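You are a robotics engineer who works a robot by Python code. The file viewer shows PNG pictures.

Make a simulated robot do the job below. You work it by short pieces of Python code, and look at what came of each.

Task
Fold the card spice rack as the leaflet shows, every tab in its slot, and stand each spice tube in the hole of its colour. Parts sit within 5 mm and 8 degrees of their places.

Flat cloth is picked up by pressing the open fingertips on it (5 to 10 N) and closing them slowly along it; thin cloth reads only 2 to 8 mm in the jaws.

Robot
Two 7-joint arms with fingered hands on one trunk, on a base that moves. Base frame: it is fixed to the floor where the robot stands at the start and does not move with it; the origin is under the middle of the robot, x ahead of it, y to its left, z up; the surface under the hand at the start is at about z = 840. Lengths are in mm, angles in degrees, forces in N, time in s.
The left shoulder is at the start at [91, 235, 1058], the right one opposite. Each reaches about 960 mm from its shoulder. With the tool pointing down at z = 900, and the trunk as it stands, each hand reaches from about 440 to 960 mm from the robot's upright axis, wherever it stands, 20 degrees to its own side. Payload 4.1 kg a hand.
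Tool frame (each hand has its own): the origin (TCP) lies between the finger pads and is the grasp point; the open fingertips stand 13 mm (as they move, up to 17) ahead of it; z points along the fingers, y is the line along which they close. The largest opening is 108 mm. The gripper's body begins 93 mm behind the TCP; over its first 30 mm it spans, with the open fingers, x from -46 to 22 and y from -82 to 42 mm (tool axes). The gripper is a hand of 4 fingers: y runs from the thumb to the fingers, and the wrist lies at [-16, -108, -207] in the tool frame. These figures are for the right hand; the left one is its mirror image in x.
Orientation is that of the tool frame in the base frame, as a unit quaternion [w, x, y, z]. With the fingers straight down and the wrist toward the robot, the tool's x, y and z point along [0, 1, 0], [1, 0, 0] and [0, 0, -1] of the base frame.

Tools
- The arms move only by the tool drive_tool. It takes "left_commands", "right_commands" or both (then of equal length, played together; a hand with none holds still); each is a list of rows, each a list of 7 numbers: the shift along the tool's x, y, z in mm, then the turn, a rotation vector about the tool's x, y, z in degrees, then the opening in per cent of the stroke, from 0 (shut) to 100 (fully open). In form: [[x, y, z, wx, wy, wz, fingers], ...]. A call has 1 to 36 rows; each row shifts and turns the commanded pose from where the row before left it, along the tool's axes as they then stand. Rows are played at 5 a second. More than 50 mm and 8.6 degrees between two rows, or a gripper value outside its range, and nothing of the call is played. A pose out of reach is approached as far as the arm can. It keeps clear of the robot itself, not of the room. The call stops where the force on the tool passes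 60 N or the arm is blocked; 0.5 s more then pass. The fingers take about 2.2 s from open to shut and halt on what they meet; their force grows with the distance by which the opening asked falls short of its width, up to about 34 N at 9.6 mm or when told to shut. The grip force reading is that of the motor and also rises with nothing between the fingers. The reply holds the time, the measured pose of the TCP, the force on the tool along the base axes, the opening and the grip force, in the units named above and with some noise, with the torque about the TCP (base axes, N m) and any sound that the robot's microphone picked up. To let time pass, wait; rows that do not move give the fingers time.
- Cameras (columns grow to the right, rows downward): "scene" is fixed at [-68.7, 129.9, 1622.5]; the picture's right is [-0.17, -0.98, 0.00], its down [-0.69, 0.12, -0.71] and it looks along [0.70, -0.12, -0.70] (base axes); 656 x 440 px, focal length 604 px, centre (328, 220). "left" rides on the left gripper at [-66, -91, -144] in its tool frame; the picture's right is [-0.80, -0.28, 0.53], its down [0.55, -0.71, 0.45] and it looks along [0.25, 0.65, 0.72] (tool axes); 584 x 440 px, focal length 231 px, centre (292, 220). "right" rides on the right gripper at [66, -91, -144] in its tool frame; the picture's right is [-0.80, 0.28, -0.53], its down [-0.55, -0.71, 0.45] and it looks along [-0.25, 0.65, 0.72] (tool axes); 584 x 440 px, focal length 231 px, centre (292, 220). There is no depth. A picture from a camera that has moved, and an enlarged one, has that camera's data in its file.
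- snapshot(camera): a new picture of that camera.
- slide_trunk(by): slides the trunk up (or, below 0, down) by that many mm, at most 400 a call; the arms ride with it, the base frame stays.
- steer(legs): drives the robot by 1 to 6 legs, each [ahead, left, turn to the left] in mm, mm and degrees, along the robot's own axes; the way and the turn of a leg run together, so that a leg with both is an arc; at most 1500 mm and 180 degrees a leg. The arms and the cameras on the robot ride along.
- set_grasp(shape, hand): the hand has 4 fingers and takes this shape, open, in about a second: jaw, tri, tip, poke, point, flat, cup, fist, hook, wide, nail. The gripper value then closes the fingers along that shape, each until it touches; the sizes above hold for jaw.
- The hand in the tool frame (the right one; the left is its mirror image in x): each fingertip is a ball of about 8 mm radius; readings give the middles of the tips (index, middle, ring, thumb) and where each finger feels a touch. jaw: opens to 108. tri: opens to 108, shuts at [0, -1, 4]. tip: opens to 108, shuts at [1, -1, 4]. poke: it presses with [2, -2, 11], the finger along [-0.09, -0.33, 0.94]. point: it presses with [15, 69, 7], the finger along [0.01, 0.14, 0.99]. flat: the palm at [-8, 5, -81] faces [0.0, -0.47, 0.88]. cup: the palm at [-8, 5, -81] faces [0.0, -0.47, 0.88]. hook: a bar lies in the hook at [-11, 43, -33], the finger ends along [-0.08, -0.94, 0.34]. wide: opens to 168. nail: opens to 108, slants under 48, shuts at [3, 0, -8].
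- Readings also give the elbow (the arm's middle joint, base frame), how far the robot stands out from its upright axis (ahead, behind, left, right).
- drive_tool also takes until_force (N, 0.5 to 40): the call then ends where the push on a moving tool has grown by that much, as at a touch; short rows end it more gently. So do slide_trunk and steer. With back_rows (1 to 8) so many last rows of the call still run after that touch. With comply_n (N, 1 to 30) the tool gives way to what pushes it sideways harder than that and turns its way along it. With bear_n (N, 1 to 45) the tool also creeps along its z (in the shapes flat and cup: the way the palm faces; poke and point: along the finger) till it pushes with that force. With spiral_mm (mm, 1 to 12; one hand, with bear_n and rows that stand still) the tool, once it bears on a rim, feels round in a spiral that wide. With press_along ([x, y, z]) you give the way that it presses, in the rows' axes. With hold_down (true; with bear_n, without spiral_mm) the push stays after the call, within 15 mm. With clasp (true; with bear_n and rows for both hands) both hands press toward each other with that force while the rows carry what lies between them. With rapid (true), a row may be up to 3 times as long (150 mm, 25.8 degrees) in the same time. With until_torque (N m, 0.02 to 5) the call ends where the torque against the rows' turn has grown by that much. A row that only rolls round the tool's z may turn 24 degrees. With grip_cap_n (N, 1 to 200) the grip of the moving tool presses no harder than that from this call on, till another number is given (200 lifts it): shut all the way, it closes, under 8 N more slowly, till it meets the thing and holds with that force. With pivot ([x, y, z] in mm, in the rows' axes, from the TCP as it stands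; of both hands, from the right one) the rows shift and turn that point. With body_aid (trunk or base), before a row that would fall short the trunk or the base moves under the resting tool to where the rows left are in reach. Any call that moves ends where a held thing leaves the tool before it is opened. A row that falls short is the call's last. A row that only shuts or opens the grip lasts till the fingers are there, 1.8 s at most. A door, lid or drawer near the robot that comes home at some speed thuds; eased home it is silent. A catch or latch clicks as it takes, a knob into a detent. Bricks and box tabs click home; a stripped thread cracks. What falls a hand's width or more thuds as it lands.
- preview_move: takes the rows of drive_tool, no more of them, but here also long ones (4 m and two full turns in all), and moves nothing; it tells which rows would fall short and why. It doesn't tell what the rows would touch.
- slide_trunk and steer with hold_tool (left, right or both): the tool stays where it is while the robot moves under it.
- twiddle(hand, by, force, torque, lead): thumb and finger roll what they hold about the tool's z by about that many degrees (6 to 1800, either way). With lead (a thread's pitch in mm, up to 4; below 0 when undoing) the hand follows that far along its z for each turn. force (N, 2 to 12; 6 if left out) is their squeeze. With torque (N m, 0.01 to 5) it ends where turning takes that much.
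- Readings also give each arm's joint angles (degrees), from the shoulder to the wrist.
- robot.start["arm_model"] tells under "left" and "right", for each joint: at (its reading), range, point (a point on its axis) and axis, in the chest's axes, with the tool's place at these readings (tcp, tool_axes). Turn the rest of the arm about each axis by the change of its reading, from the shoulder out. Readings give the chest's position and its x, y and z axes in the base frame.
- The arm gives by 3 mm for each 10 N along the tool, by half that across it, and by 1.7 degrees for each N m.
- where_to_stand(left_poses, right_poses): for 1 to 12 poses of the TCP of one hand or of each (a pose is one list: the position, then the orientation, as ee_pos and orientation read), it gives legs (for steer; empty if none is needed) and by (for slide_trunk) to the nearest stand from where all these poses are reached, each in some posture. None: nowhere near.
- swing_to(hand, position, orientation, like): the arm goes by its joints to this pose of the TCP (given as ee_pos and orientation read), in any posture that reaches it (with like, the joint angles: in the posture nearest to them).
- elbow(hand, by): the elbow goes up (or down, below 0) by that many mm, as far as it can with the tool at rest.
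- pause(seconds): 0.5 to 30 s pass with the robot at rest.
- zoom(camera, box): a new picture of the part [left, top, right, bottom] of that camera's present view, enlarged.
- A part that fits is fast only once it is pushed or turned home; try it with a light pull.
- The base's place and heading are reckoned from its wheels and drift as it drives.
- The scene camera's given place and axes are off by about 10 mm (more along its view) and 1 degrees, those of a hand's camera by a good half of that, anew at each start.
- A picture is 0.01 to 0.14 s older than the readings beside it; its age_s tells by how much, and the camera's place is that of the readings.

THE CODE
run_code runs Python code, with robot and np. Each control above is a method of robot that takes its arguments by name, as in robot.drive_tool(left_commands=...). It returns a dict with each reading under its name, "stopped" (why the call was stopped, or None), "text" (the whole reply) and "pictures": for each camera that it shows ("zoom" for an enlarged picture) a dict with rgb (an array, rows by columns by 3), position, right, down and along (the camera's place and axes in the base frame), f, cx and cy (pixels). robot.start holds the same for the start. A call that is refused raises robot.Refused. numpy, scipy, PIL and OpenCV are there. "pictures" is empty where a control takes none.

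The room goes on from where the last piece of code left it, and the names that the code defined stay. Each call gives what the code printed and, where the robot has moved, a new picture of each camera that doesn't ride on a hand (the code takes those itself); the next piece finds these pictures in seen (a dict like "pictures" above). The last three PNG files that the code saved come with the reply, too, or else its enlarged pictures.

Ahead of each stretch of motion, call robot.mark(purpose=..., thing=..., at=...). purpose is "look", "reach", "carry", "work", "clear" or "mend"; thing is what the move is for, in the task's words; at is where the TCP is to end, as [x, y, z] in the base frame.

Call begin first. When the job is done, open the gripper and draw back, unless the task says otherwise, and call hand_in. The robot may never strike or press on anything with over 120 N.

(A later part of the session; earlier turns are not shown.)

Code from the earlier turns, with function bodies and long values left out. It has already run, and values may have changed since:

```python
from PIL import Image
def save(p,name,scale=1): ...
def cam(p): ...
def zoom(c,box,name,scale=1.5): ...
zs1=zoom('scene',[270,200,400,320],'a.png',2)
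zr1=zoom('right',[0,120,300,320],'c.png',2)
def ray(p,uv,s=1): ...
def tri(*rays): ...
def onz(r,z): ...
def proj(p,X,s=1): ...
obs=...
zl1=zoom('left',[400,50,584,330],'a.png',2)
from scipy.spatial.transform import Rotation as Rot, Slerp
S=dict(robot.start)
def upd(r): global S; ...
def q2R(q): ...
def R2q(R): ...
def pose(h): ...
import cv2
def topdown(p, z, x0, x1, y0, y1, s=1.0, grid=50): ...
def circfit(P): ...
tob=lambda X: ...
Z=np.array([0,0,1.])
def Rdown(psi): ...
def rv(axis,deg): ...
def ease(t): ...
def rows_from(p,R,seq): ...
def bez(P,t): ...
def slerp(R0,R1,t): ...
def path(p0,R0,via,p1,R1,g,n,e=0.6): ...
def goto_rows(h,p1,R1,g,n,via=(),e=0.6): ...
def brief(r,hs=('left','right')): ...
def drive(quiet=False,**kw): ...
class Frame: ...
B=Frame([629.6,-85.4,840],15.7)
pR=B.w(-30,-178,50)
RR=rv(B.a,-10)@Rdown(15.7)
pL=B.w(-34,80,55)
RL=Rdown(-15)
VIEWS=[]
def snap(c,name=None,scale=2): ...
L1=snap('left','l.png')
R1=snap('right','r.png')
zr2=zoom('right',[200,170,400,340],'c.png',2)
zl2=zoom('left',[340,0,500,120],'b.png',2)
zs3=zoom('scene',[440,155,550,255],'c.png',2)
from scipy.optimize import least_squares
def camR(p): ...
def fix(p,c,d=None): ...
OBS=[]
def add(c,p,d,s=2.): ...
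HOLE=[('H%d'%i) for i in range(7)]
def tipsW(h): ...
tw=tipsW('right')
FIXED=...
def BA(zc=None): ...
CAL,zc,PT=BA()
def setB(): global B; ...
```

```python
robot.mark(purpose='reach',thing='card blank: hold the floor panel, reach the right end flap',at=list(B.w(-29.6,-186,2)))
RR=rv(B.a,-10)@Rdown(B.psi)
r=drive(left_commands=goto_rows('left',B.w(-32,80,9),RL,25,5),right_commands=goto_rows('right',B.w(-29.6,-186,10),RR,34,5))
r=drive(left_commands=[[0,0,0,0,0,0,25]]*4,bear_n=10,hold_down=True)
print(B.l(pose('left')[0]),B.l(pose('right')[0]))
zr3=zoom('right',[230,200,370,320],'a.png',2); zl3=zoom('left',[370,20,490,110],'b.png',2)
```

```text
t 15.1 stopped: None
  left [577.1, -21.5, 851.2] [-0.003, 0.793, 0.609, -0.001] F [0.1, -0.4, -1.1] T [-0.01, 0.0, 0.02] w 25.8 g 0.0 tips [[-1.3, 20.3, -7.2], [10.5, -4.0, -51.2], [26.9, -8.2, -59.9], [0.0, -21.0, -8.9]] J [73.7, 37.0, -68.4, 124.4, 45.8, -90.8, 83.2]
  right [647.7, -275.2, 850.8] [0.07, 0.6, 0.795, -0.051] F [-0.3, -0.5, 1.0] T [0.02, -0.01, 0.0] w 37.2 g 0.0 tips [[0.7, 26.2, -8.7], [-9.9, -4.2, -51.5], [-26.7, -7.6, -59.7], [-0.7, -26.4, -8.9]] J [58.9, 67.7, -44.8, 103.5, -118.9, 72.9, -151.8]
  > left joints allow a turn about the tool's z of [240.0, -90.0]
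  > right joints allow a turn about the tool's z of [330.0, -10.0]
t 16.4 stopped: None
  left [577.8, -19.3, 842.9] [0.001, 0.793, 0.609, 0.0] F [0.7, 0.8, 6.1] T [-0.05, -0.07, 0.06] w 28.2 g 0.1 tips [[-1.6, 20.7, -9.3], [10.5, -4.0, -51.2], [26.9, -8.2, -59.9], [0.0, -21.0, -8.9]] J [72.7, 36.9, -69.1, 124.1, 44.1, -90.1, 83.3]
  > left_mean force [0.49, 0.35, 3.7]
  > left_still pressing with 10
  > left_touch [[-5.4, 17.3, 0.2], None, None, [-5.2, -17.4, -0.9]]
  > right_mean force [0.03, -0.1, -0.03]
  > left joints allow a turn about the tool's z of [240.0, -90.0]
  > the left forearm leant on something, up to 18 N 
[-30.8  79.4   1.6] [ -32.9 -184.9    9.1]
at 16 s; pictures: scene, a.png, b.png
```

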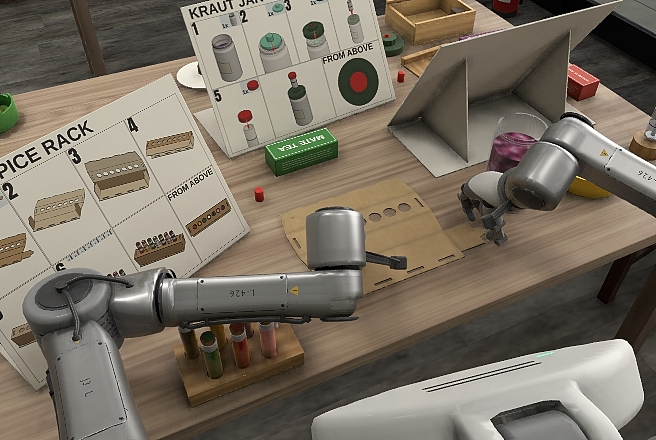

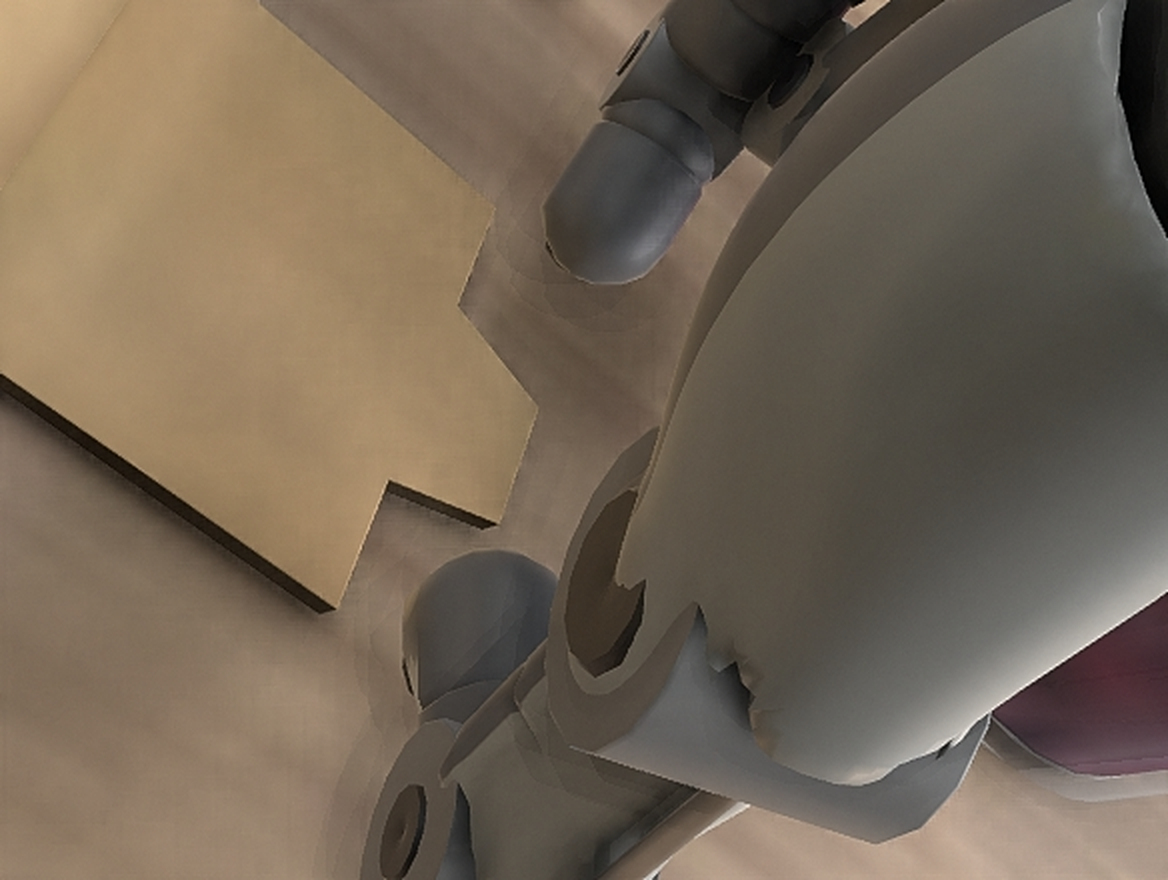

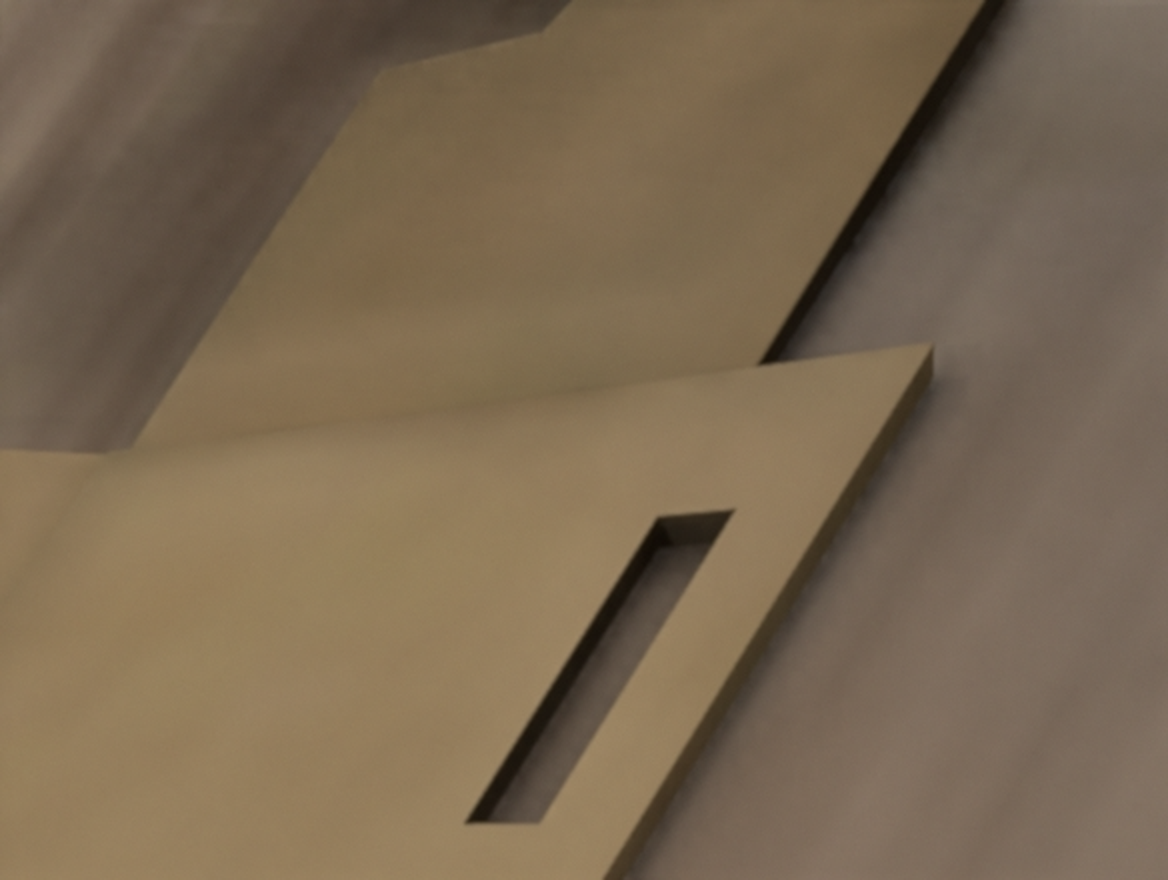

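```python
AM=robot.start['arm_model']
def fk(h,J=None):
    m=AM[h]; J=S[h+'_joint angles'] if J is None else J
    T=np.eye(4); pts=[]; axs=[]
    for at,pt,ax,j in zip(m['at'],m['point'],m['axis'],J):
        pt=np.array(pt,float); pts.append(T[:3,:3]@pt+T[:3,3]); axs.append(T[:3,:3]@np.array(ax))
        R=rv(ax,j-at); A=np.eye(4); A[:3,:3]=R; A[:3,3]=pt-R@pt; T=T@A
    pts.append(T[:3,:3]@np.array(m['tcp'])+T[:3,3])
    C=np.array(S['chest axes']).T; c=np.array(S['chest position'])
    return np.array([C@p+c for p in pts]),np.array([C@a for a in axs]),C@T[:3,:3]@np.array(m['tool_axes']).T
print(S['left_elbow'],S['right_elbow'],S['chest position'],S['trunk travel left (down, up)'],S['robot x, y, heading'])
print(fk('left')[0]);print(fk('right')[0])
z=zoom('scene',[10,230,380,420],'a.png',2)
snap('left','l.png');
```

```text
[447.3, 362.7, 991.1] [326.8, -538.2, 1021.6] [2.2, -2.2, 1042.2] [-550.0, 390.0] [-1.4, 0.9, -0.0]
[[  67.8  163.3 1042.8]
 [  88.6  232.3 1057.6]
 [ 191.8  278.9 1038.6]
 [ 445.6  358.7  993.4]
 [ 458.7  249.3  996.3]
 [ 472.9   22.7 1051.8]
 [ 505.1   14.1 1008.1]
 [ 574.5  -21.2  845.5]]
[[  67.8 -168.  1042.4]
 [  86.5 -238.6 1052.4]
 [ 149.2 -334.3 1042.4]
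 [ 321.7 -541.  1024.6]
 [ 416.6 -488.5 1043.9]
 [ 532.2 -285.8 1059.4]
 [ 566.5 -284.1 1016.4]
 [ 643.6 -275.3  853.7]]
at 16 s; pictures: a.png, l.png
```

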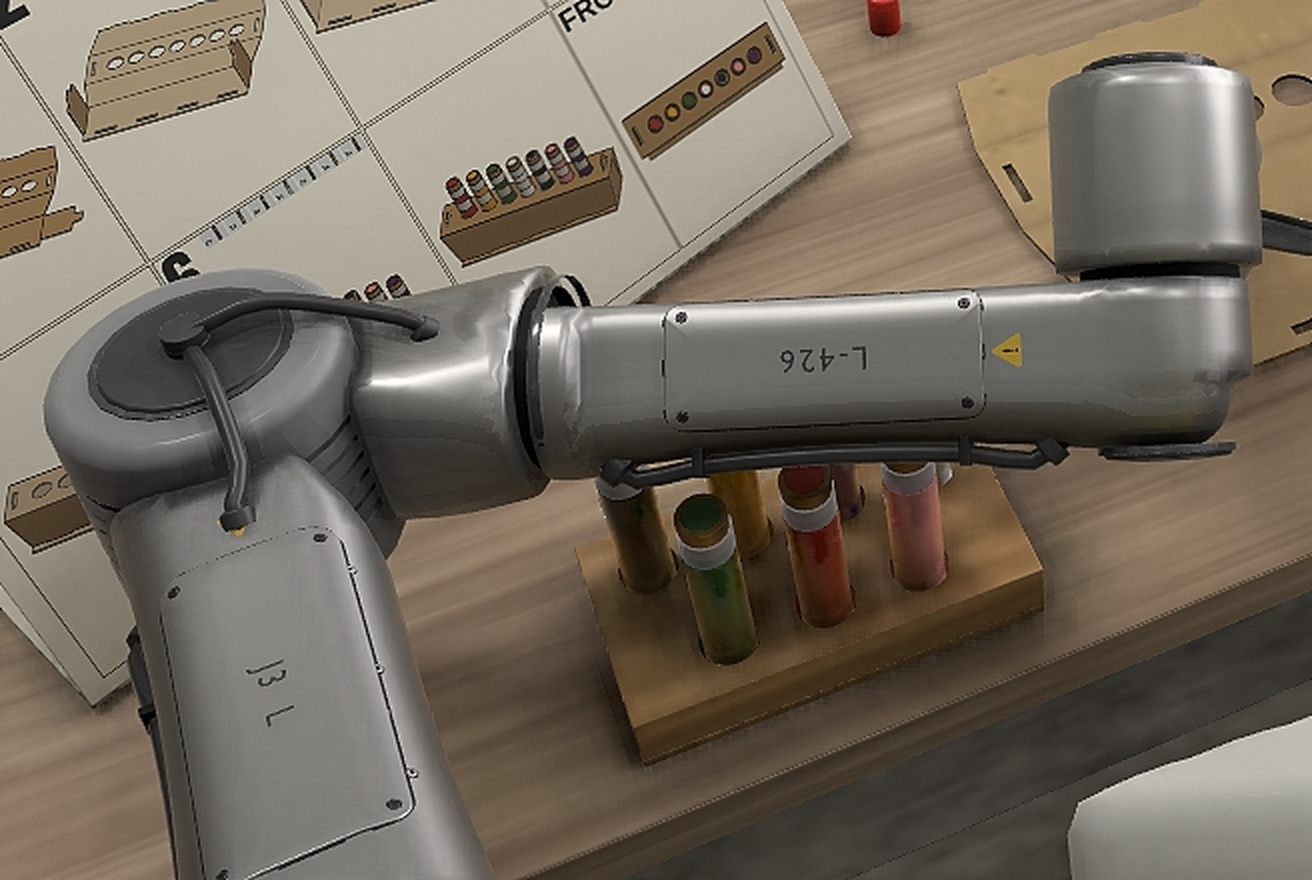

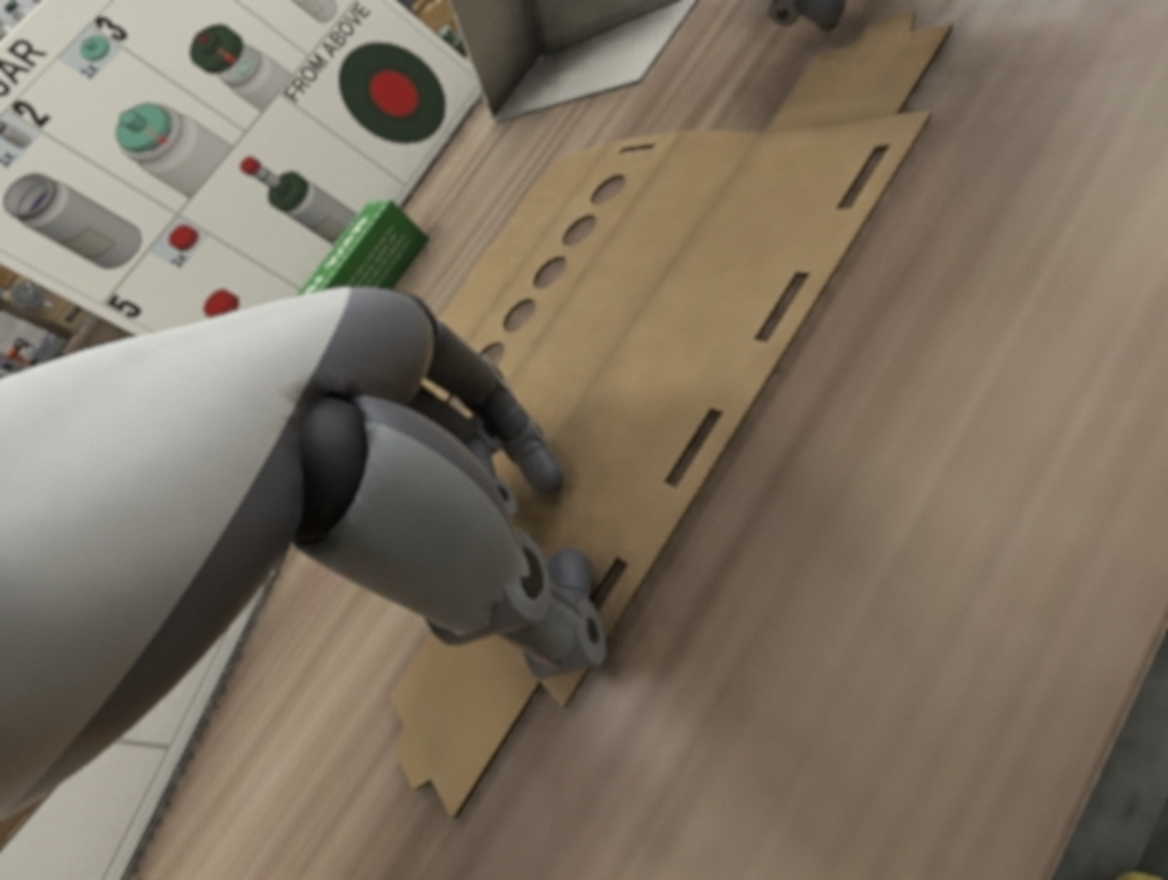

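```python
def ik(h,p,R,dz=0,ez=None,J0=None,dxy=(0,0)):
    m=AM[h]; lo,hi=np.array(m['range']).T; J0=np.array(S[h+'_joint angles']) if J0 is None else np.array(J0)
    off=np.array([*dxy,dz])
    def res(J):
        P,A,Rt=fk(h,J); r=[*(P[-1]+off-p),*(3*np.degrees(Rot.from_matrix(Rt.T@R).as_rotvec()))]
        if ez is not None: r.append(0.1*(P[3][2]+dz-ez))
        return np.r_[r,0.003*(J-J0)]
    s=least_squares(res,np.clip(J0,lo+1.1,hi-1.1),bounds=(lo+1,hi-1)); P=fk(h,s.x)[0]+off
    return s.x,np.linalg.norm(s.fun[:6]),P
tests=[('left',*pose('left')),('left',B.w(-29.6,184,1),rv(B.a,15)@Rdown(B.psi)),('left',np.array([420,200,945]),Rdown(0)),('left',B.w(-30,-93,110),Rdown(0)),('right',*pose('right')),('right',B.w(170,0,0),Rdown(B.psi))]
for dz in (0,100,180):
  for ez in (1060,1120):
    print('dz',dz,'ez',ez)
    for h,p,R in tests:
        J,e,P=ik(h,p,R,dz,ez); print('  ',h,J,round(e,1),'elbow',P[3],'fore',P[4])
```

```text
dz 0 ez 1060
   left [ 82.6  41.3 -80.8 124.2  47.6 -80.1  90.6] 0.0 elbow [ 449.2  365.8 1060. ] fore [ 463.3  257.9 1042.3]
   left [  82.9   40.3  -79.9  128.1   58.2 -112.4  111. ] 0.0 elbow [ 451.6  359.1 1060. ] fore [ 456.4  250.1 1044.5]
   left [  60.8   60.8  -26.3  143.    89.6 -114.    84.8] 64.9 elbow [ 350.9  510.5 1019.8] fore [ 372.   416.7 1073.7]
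   left [  90.5   10.4  -62.3   89.5   50.7 -101.9   88.3] 0.0 elbow [ 466.3  155.5 1060. ] fore [ 487.1   48.8 1078.3]
   right [  66.3   70.5  -56.5  102.4 -115.7   66.8 -149. ] 0.0 elbow [ 323.8 -540.9 1060. ] fore [ 419.9 -487.7 1068.9]
   right [  84.1   34.5  -70.    59.2 -108.8   58.5 -149.8] 0.0 elbow [ 462.8 -326.2 1060. ] fore [ 563.3 -280.9 1062.1]
dz 0 ez 1120
   left [ 92.4  43.1 -92.1 124.5  49.3 -71.2  97.4] 0.0 elbow [ 447.3  358.6 1120. ] fore [ 462.9  255.3 1084.5]
   left [  92.6   42.   -90.1  128.6   62.9 -103.   116. ] 0.0 elbow [ 449.7  351.6 1120. ] fore [ 455.3  246.5 1087.3]
   left [  61.6   61.1  -27.1  143.    89.8 -114.    85.3] 64.9 elbow [ 351.8  510.1 1023.6] fore [ 372.6  415.7 1076.7]
   left [ 98.9  15.3 -73.   91.1  61.1 -92.6  94.9] 0.0 elbow [ 464.8  168.3 1120. ] fore [ 486.    60.1 1122.7]
   right [  81.    73.6  -77.6  102.3 -111.3   57.1 -143.8] 0.0 elbow [ 324.9 -533.7 1120. ] fore [ 421.5 -481.  1113. ]
   right [  94.8   35.7  -93.9   58.7  -90.8   46.4 -147.5] 0.0 elbow [ 461.4 -313.6 1120. ] fore [ 562.4 -270.6 1110.4]
dz 100 ez 1060
   left [ 68.7  36.3 -81.9 119.2  33.3 -79.7  87.8] 0.0 elbow [ 436.3  363.3 1060. ] fore [ 453.4  256.8 1037. ]
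   left [  69.1   35.5  -82.6  123.    41.6 -112.2  107.9] 0.0 elbow [ 438.4  357.5 1060. ] fore [ 446.5  249.7 1038.5]
   left [  42.8   52.   -30.2  143.    66.4 -114.    76. ] 73.8 elbow [ 322.7  496.3 1001.1] fore [ 359.8  404.  1048.6]
   left [  76.6    5.3  -62.5   88.8   35.5 -101.3   85.1] 0.0 elbow [ 451.4  151.6 1060. ] fore [ 476.1   44.9 1072.9]
   right [  48.7   62.2  -44.7  101.2 -128.8   66.8 -151.7] 0.0 elbow [ 314.4 -533.7 1060. ] fore [ 412.4 -483.4 1063.2]
   right [  69.6   28.1  -54.6   57.3 -126.2   59.  -153.7] 0.0 elbow [ 451.8 -316.3 1060. ] fore [ 553.5 -274.5 1054.2]
dz 100 ez 1120
   left [ 78.4  38.3 -92.9 119.6  35.4 -72.4  96.7] 0.0 elbow [ 449.9  357.7 1120. ] fore [ 464.   256.1 1079.5]
   left [  78.7   37.2  -92.5  124.    48.  -104.4  115.6] 0.0 elbow [ 452.2  350.8 1120. ] fore [ 456.4  247.4 1081.9]
   left [  43.7   52.4  -31.2  143.    66.8 -114.    76.8] 73.9 elbow [ 325.2  496.8 1006.1] fore [ 361.5  403.6 1052.5]
   left [ 85.3  10.7 -72.9  90.9  46.8 -93.8  94.3] 0.0 elbow [ 466.   167.6 1120. ] fore [ 486.8   59.3 1117.4]
   right [  60.5   67.1  -62.5  101.  -125.    58.5 -143.9] 0.0 elbow [ 327.  -536.3 1120. ] fore [ 422.8 -483.2 1107.9]
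   right [  79.6   31.4  -77.8   56.  -109.7   48.3 -147.3] 0.0 elbow [ 463.  -315.8 1120. ] fore [ 563.4 -273.5 1103.6]
dz 180 ez 1060
   left [ 57.   31.8 -80.5 111.9  22.8 -77.2  82.7] 0.0 elbow [ 406.4  357.3 1060. ] fore [ 431.   253.2 1033.4]
   left [  57.4   31.2  -82.5  115.2   27.9 -109.8  102.2] 0.0 elbow [ 407.9  353.3 1060. ] fore [ 424.3  247.5 1033.9]
   left [  10.3  -22.    -8.2  143.   -30.7 -114.   -13.8] 14.2 elbow [155.5  86.7 879.7] fore [231.3  95.  959.2]
   left [ 64.5  -0.1 -60.7  84.1  21.3 -98.3  78.9] 0.0 elbow [ 416.9  141.1 1060. ] fore [ 450.9   36.6 1068.3]
   right [  36.9   53.7  -36.5   97.3 -138.4   65.  -157.6] 0.0 elbow [ 293.1 -513.9 1060. ] fore [ 394.6 -471.3 1057.8]
   right [  58.4   19.6  -37.8   52.6 -141.8   57.9 -162.8] 0.0 elbow [ 426.2 -288.  1060. ] fore [ 530.3 -254.9 1045.8]
dz 180 ez 1120
   left [ 67.1  34.2 -92.3 112.5  25.6 -71.2  93.7] 0.0 elbow [ 433.2  355.  1120. ] fore [ 451.2  255.4 1076.1]
   left [  67.5   33.4  -93.2  116.8   36.1 -103.5  112.3] 0.0 elbow [ 435.3  349.2 1120. ] fore [ 443.8  247.6 1078. ]
   left [  10.3  -22.    -8.2  143.   -30.7 -114.   -13.8] 14.2 elbow [155.6  86.7 879.7] fore [231.4  95.  959.3]
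   left [ 74.    6.4 -72.6  87.   34.7 -92.6  90.9] 0.0 elbow [ 447.7  163.3 1120. ] fore [ 473.5   56.3 1112.9]
   right [  47.1   60.1  -53.3   97.1 -134.5   57.7 -147.5] 0.0 elbow [ 314.8 -526.5 1120. ] fore [ 412.3 -477.9 1103.3]
   right [  68.2   25.5  -64.1   50.3 -123.    48.1 -152.7] 0.0 elbow [ 448.8 -301.6 1120. ] fore [ 550.4 -265.8 1096.6]
at 16 s; pictures: none, as the robot has not moved
```

```python
robot.mark(purpose='mend',thing='left forearm off the spice tubes',at=list(pose('left')[0]))
r=upd(robot.elbow(hand='left',by=110)); brief(r); print(S['left_elbow'],S['chest position'])
print(B.l(pose('left')[0]),B.l(pose('right')[0]))
z=zoom('scene',[165,275,315,410],'a.png',2)
```

```text
t 17.5 stopped: None
  left [579.8, -21.0, 845.2] [0.001, 0.794, 0.608, -0.001] F [-0.3, 0.0, 11.2] T [-0.05, -0.06, 0.01] w 25.8 g 0.0 tips [[-1.5, 19.9, -7.3], [10.5, -4.0, -51.2], [26.9, -8.2, -59.9], [-1.0, -22.0, -8.6]] J [88.8, 42.4, -86.7, 125.1, 49.3, -75.9, 94.8]
  right [648.8, -273.5, 851.1] [0.07, 0.6, 0.795, -0.051] F [1.3, -0.8, 0.4] T [0.02, -0.01, -0.01] w 37.2 g 0.1 tips [[0.7, 26.2, -8.7], [-9.9, -4.2, -51.5], [-26.7, -7.6, -59.7], [-0.7, -26.4, -8.9]] J [59.1, 67.5, -44.4, 103.1, -118.7, 73.3, -152.2]
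  > left_touch [[-5.1, 16.8, 0.4], None, None, [-5.1, -18.4, 0.8]]
  > the left forearm leant on something, up to 18 N 
[449.2, 362.6, 1094.5] [4.6, -0.9, 1038.9]
[-29.3  77.2   3.9] [ -30.5 -184.6    9.8]
at 17 s; pictures: scene, a.png
```

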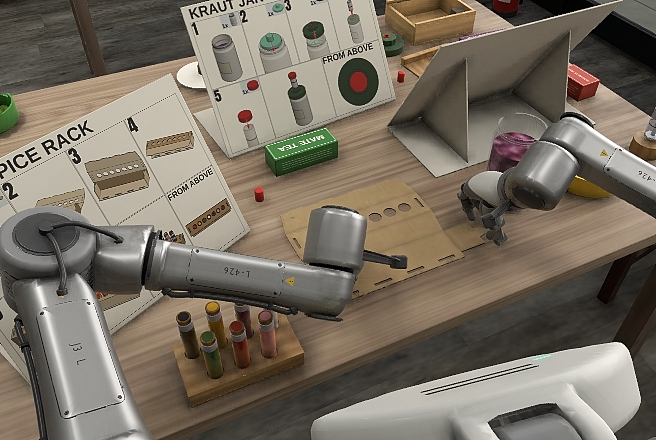

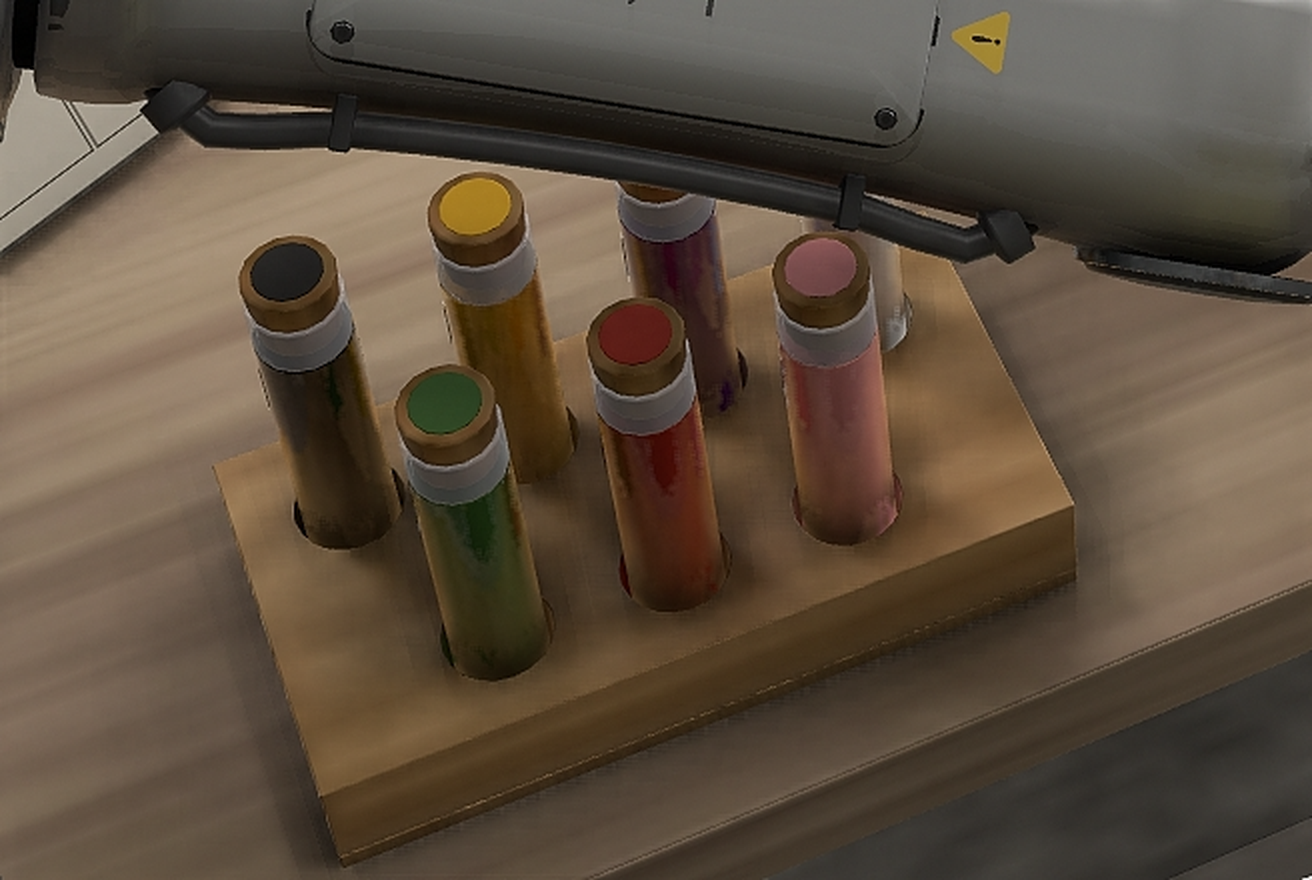

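```python
TH=2.3
def model(F,ang=(0,0,0,0,0)):
    # angles: left flap, right flap, back, top, front ; returns dict of polylines (inner surface), hinge on inner surface
    al,ar,a1,a2,a3=np.radians(ang); z0=2.0; M={}
    W=lambda a,b,z:F.w(a,b,z0+z)
    M['floor']=[W(*q,0) for q in[(0,125.6),(-69.6,125.3),(-69.6,-125.3),(0,-125.6),(0,125.6)]]
    for i,bc in enumerate((94,31.3,-31.3,-94)): M['fs%d'%i]=[W(a,bc+b,0) for a,b in[(-57.3,16),(-62.7,16),(-62.7,-16),(-57.3,-16),(-57.3,16)]]
    for nm,s,an,tl in(('L',1,al,58.3),('R',-1,ar,65.3)):
        M[nm]=[W(a,s*(125.6+u*np.cos(an)),u*np.sin(an)) for a,u in[(-2.3,0),(-2.3,50.1),(-17.4,50.4),(-21.8,tl),(-37.5,tl),(-41.7,50.4),(-57,50.1),(-57.3,0)]]
    d=lambda t:np.array([np.cos(t),np.sin(t)])
    h1=52.5*d(a1); h2=h1+59.9*d(a1+a2)
    def P(o,t,u,b): q=o+u*d(t); return W(q[0],b,q[1])
    M['back']=[P(0,a1,u,b) for u,b in[(0,125.6),(52.5,135.4),(52.5,-135.4),(0,-125.6)]]
    M['top']=[P(h1,a1+a2,u,b) for u,b in[(0,135.4),(59.9,135.3),(59.9,-135.3),(0,-135.4)]]
    M['front']=[P(h2,a1+a2+a3,u,b) for u,b in[(0,135.3),(49.9,125.4),(49.9,-125.4),(0,-135.3)]]
    for i in range(7): M['h%d'%i]=[P(h1,a1+a2,29.9+12*np.cos(t),93.3-31.1*i+12*np.sin(t)) for t in np.linspace(0,2*np.pi,25)]
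    for nm,s in(('sl',1),('sr',-1)): M[nm]=[P(h1,a1+a2,29.9+u,s*(125.6+v)) for u,v in[(-14,-2.5),(14,-2.5),(14,2.5),(-14,2.5),(-14,-2.5)]]
    return M
def overlay(p,c,M,name,pts=(),s=2):
    q=fix(p,c); im=np.array(Image.fromarray(p['rgb'].astype(np.uint8)).resize((p['rgb'].shape[1]*s,p['rgb'].shape[0]*s),Image.LANCZOS))
    for k,Pl in M.items():
        if any((np.array(X)-q['position'])@q['along']<10 for X in Pl): continue
        uv=np.array([proj(q,X,s)-.5 for X in Pl]); cv2.polylines(im,[(uv*16).astype(np.int32)],False,(0,255,255),1,cv2.LINE_AA,4)
    for X in pts:
        uv=proj(q,X,s)-.5; cv2.circle(im,tuple((uv*16).astype(int)),48,(255,0,0),1,cv2.LINE_AA,4)
    Image.fromarray(im).save(name)
def zoomr(c,box):
    r=robot.zoom(camera=c,box=[float(x) for x in box]); return r['pictures']['zoom']
z=zoomr('right',[130,150,370,330]); overlay(z,'right',model(B),'a.png',tipsW('right'))
p=snap('left'); overlay(p,'left',model(B),'b.png',tipsW('left'))
```

```text
at 17 s; pictures: a.png, b.png
```

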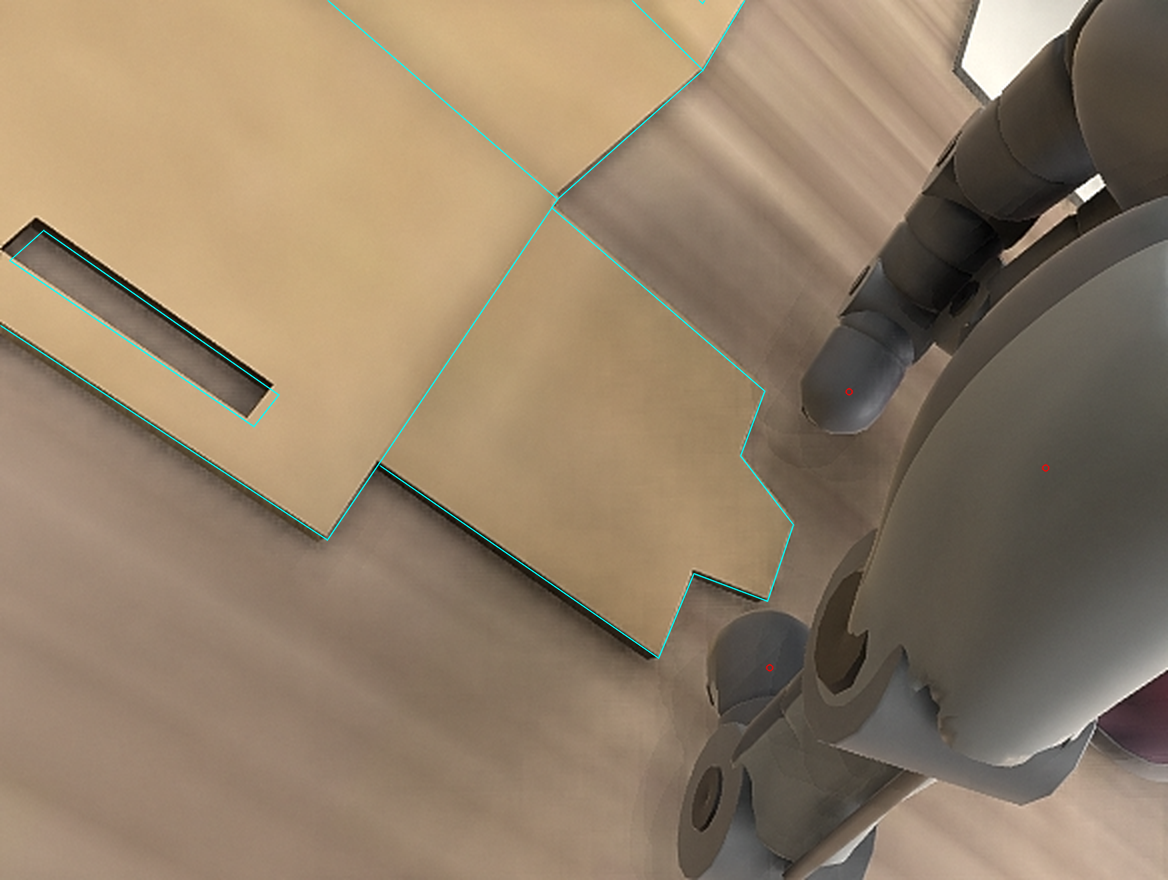

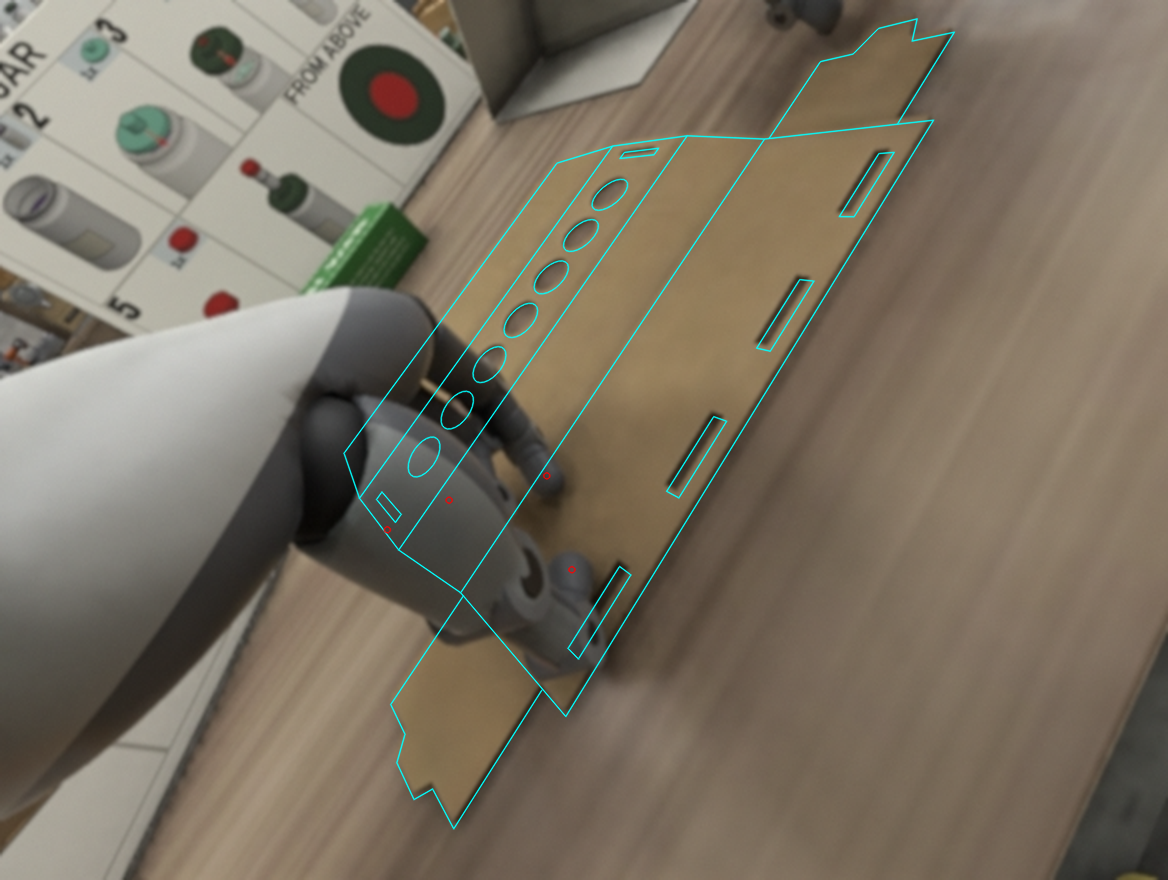

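```python
robot.mark(purpose='reach',thing='tab of the right end flap',at=list(B.w(-29.6,-185.5,1)))
p,R=pose('right'); dn=list(map(float,R.T@-Z))
rows=goto_rows('right',B.w(-29.6,-185.3,3.5),RR,34,2,e=0)+[[0,0,0,0,0,0,34]]*2
r=drive(right_commands=rows,bear_n=3,press_along=dn)
r=drive(right_commands=[[0,0,0,0,0,0,0]]*2,bear_n=3,press_along=dn,grip_cap_n=5)
print(B.l(pose('right')[0]),S['left_ft_force'])
z=zoomr('right',[230,200,370,320]); overlay(z,'right',model(B),'a.png',tipsW('right'))
z=zoomr('scene',[440,195,520,265]); overlay(z,'scene',{},'b.png',tipsW('right'))
```

```text
t 18.8 stopped: None
  right [650.1, -274.2, 842.0] [0.071, 0.604, 0.792, -0.054] F [0.1, 0.3, 3.5] T [0.0, -0.03, 0.02] w 37.6 g 0.1 tips [[0.7, 26.2, -8.7], [-9.9, -4.2, -51.5], [-26.7, -7.6, -59.7], [-0.7, -26.4, -8.9]] J [58.5, 67.1, -45.0, 103.0, -119.9, 73.0, -151.5]
  > left_mean force [-1.4, 1.2, 10.08]
  > left_touch [[-4.7, 17.9, 0.9], None, None, None]
  > right_mean force [0.21, 0.14, 2.17]
  > right_touch [[4.3, 24.0, 1.0], None, None, [4.4, -22.8, 0.6]]
  > right joints allow a turn about the tool's z of [330.0, -10.0]
t 19.7 stopped: None
  right [650.3, -274.3, 842.2] [0.072, 0.604, 0.792, -0.053] F [0.7, -0.2, 2.6] T [0.01, -0.05, 0.01] w 20.0 g 0.1 tips [[2.1, 19.6, -8.5], [-9.9, -4.2, -51.5], [-26.7, -7.6, -59.7], [1.3, -17.4, -9.3]] J [58.5, 67.1, -44.9, 103.0, -120.0, 73.0, -151.5]
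  > left_mean force [-2.03, 0.52, 10.78]
  > left_touch [[-5.2, 17.6, 1.5], None, None, None]
  > right_mean force [1.3, 0.27, 4.05]
  > right_touch [[5.4, 16.0, 1.4], None, None, None]
  > right joints allow a turn about the tool's z of [330.0, -10.0]
[ -29.3 -185.7    0.9] [-1.7, 0.1, 10.9]
at 20 s; pictures: scene, a.png, b.png
```

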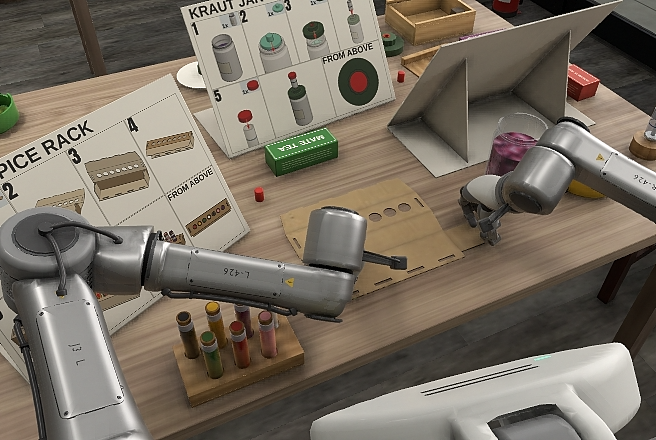

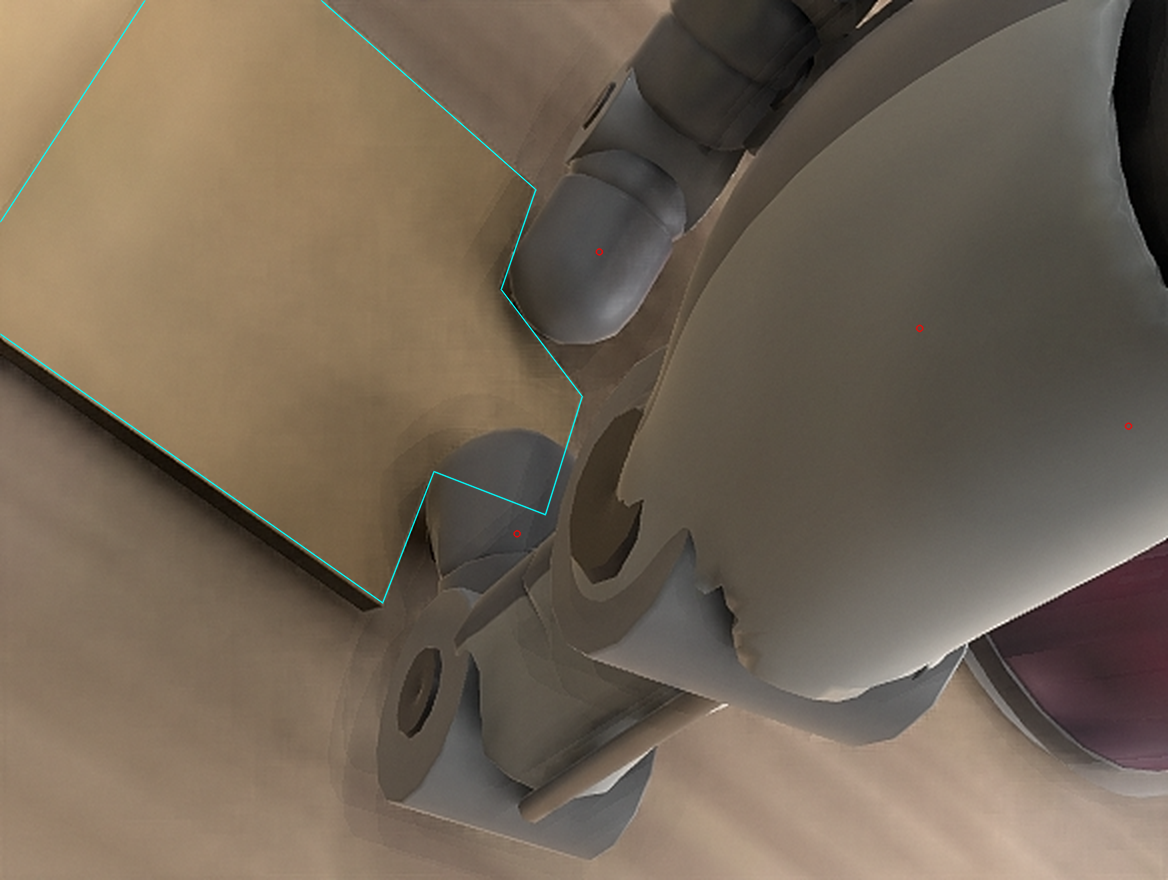

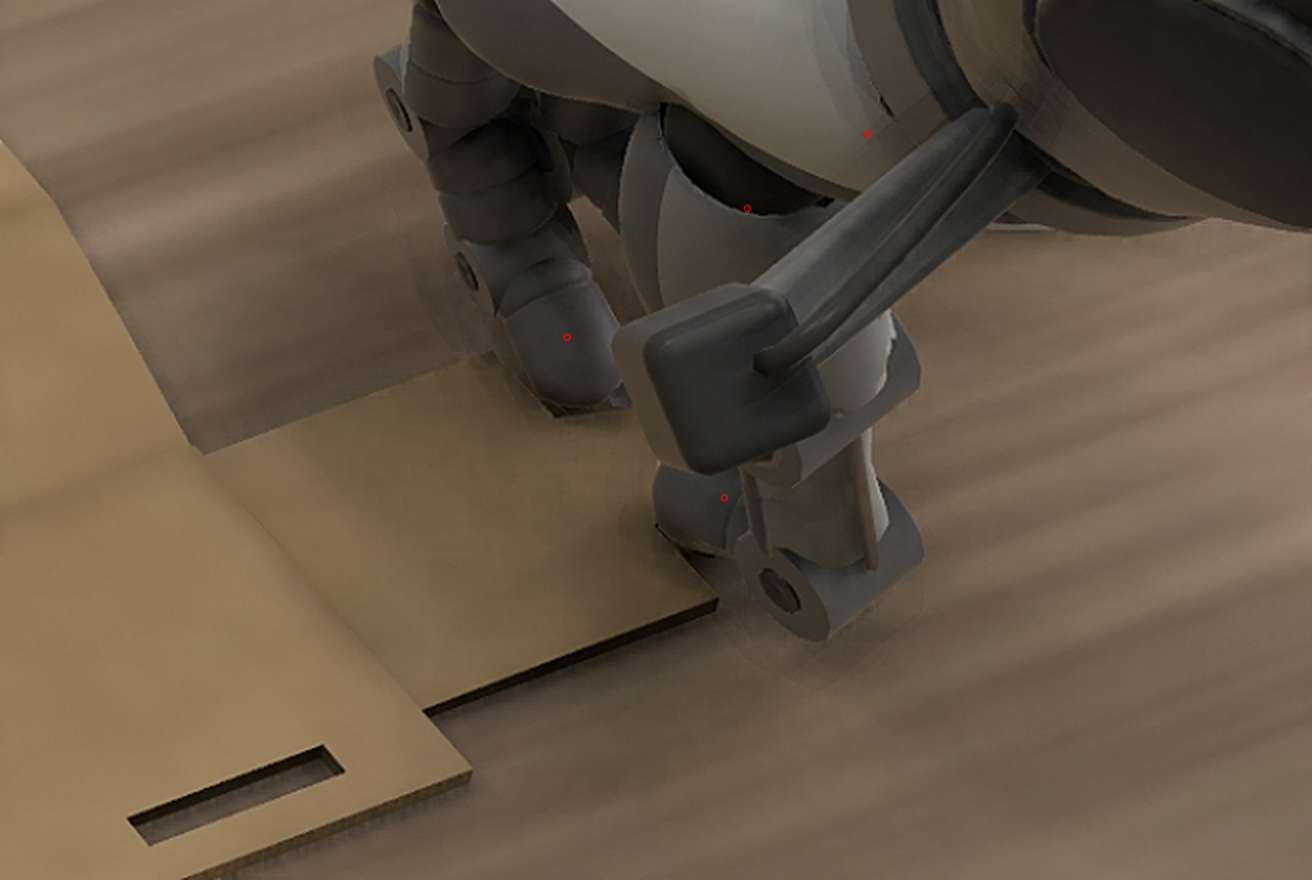

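```python
r=robot.snapshot(camera='right'); print(r['text'])
r=drive(right_commands=[[0,0,0,0,0,0,0]]*2,bear_n=3,press_along=dn)
z=zoomr('right',[260,230,340,300]); overlay(z,'right',model(B),'a.png',tipsW('right'))
z=zoomr('left',[380,0,490,70]); overlay(z,'left',model(B),'b.png',tipsW('right'))
```

```text
taken
t 20.8 stopped: None
  right [649.6, -274.4, 842.2] [0.071, 0.604, 0.792, -0.054] F [0.6, -1.7, 1.3] T [-0.01, -0.01, 0.06] w 13.9 g 4.7 tips [[1.2, 16.1, -7.6], [-8.9, -4.2, -57.3], [-27.4, -7.7, -65.7], [0.6, -14.2, -8.9]] J [58.6, 67.1, -45.0, 103.0, -119.8, 73.2, -151.6]
  > left_mean force [-2.98, 1.51, 10.73]
  > left_touch [[-5.6, 18.1, 0.8], None, None, None]
  > right_mean force [0.54, -1.18, 2.75]
  > right_touch [[4.9, 13.4, -1.0], None, None, [6.8, -8.9, -0.5]]
  > right joints allow a turn about the tool's z of [330.0, -10.0]
at 21 s; pictures: scene, a.png, b.png
```

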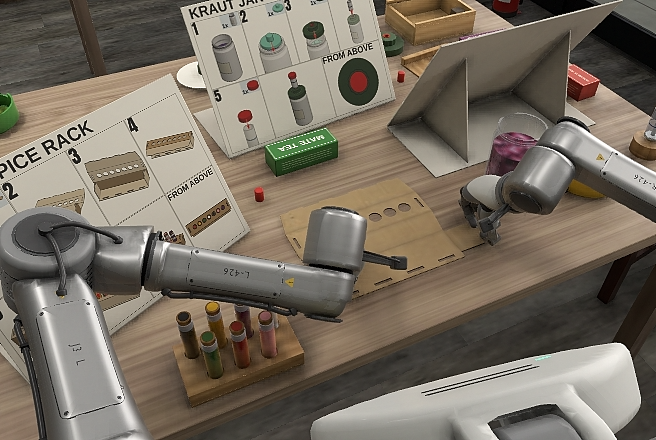

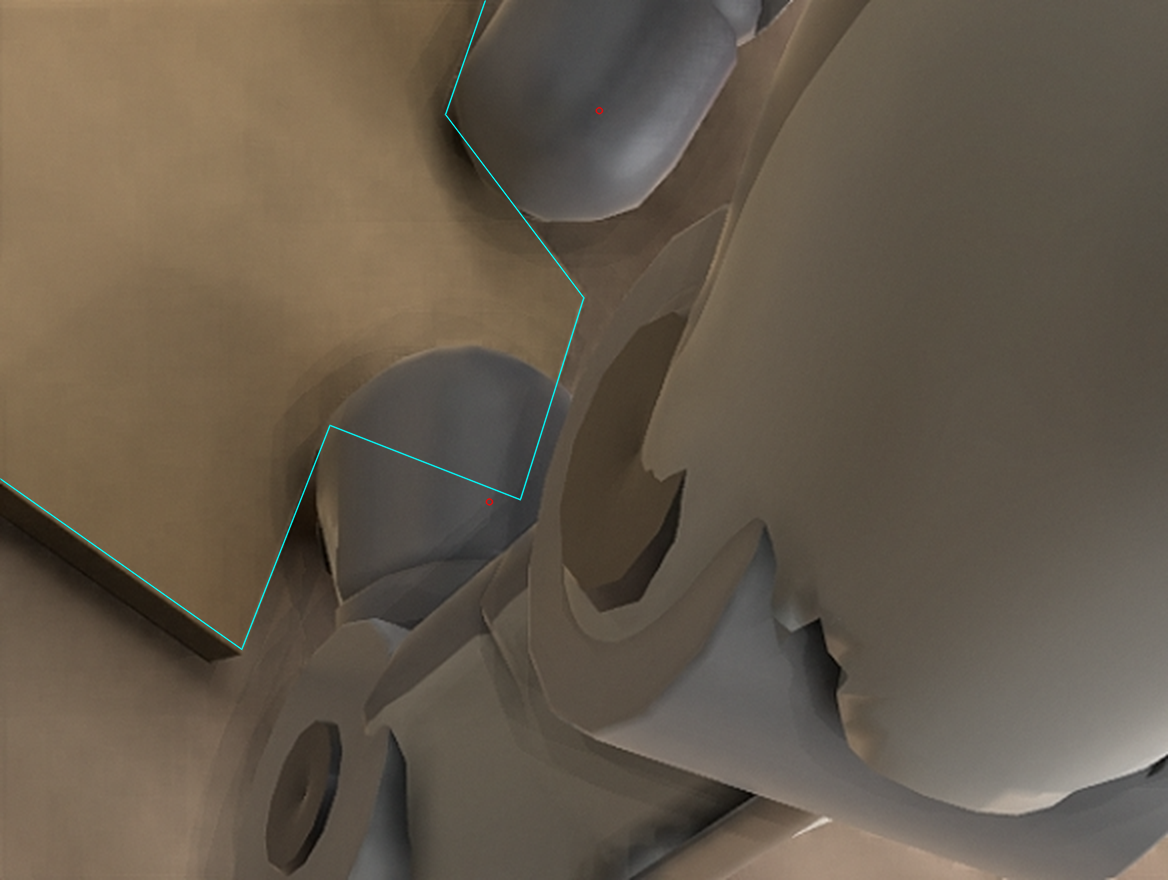

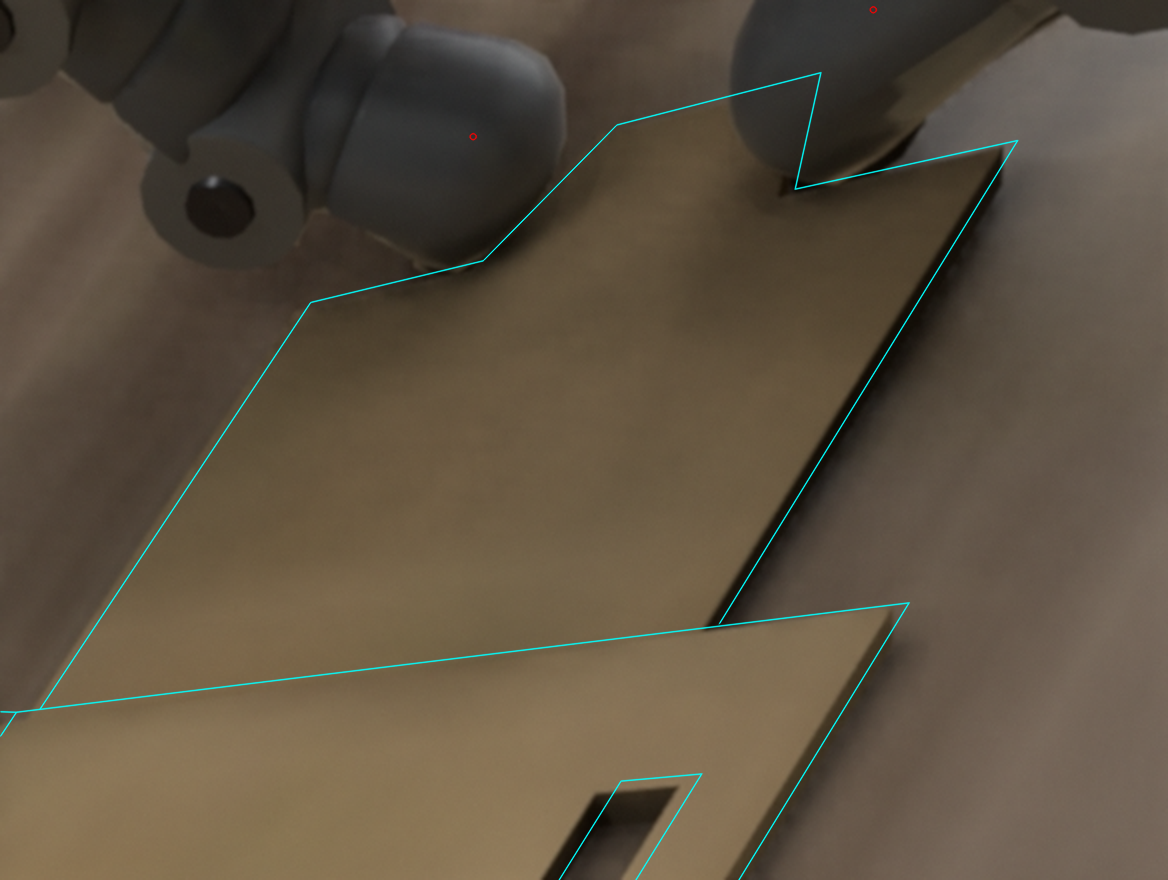

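```python
robot.mark(purpose='work',thing='fold the right end flap up',at=list(B.w(-29.6,-120,58)))
p0,R0=pose('right'); c0=p0+R0@np.array([5.8,0,-0.7]); off=p0-c0
hinge=B.w(B.l(c0)[0],-125.6,1.5); print(B.l(c0))
def arcR(th): return hinge+rv(B.a,-th)@(c0-hinge)+off
print(B.l(arcR(28)))
r=drive(right_commands=rows_from(p0,R0,[(arcR(t),R0,0) for t in(4,10,16,22,28)]))
z=zoomr('right',[190,190,370,330]); overlay(z,'right',model(B,(0,28,0,0,0)),'a.png',tipsW('right'))
z=zoomr('left',[370,0,500,90]); overlay(z,'left',model(B,(0,28,0,0,0)),'b.png',tipsW('right'))
```

```text
[ -30.  -179.8    0.5]
[ -30.  -179.8   26.4]
t 22.2 stopped: None
  right [648.1, -269.9, 865.9] [0.072, 0.604, 0.792, -0.055] F [2.2, -2.7, 0.2] T [-0.03, 0.02, -0.02] w 13.6 g 5.2 tips [[1.2, 16.1, -7.6], [-9.0, -2.5, -62.0], [-26.3, -5.3, -69.5], [1.3, -12.9, -8.6]] J [61.0, 67.3, -44.4, 103.3, -118.2, 75.6, -151.4]
  > left_touch [[-4.9, 19.1, 1.1], None, None, None]
  > right_touch [[5.7, 13.0, -0.4], None, None, [5.9, -9.2, 0.5]]
  > right joints allow a turn about the tool's z of [330.0, -10.0]
at 22 s; pictures: scene, a.png, b.png
```

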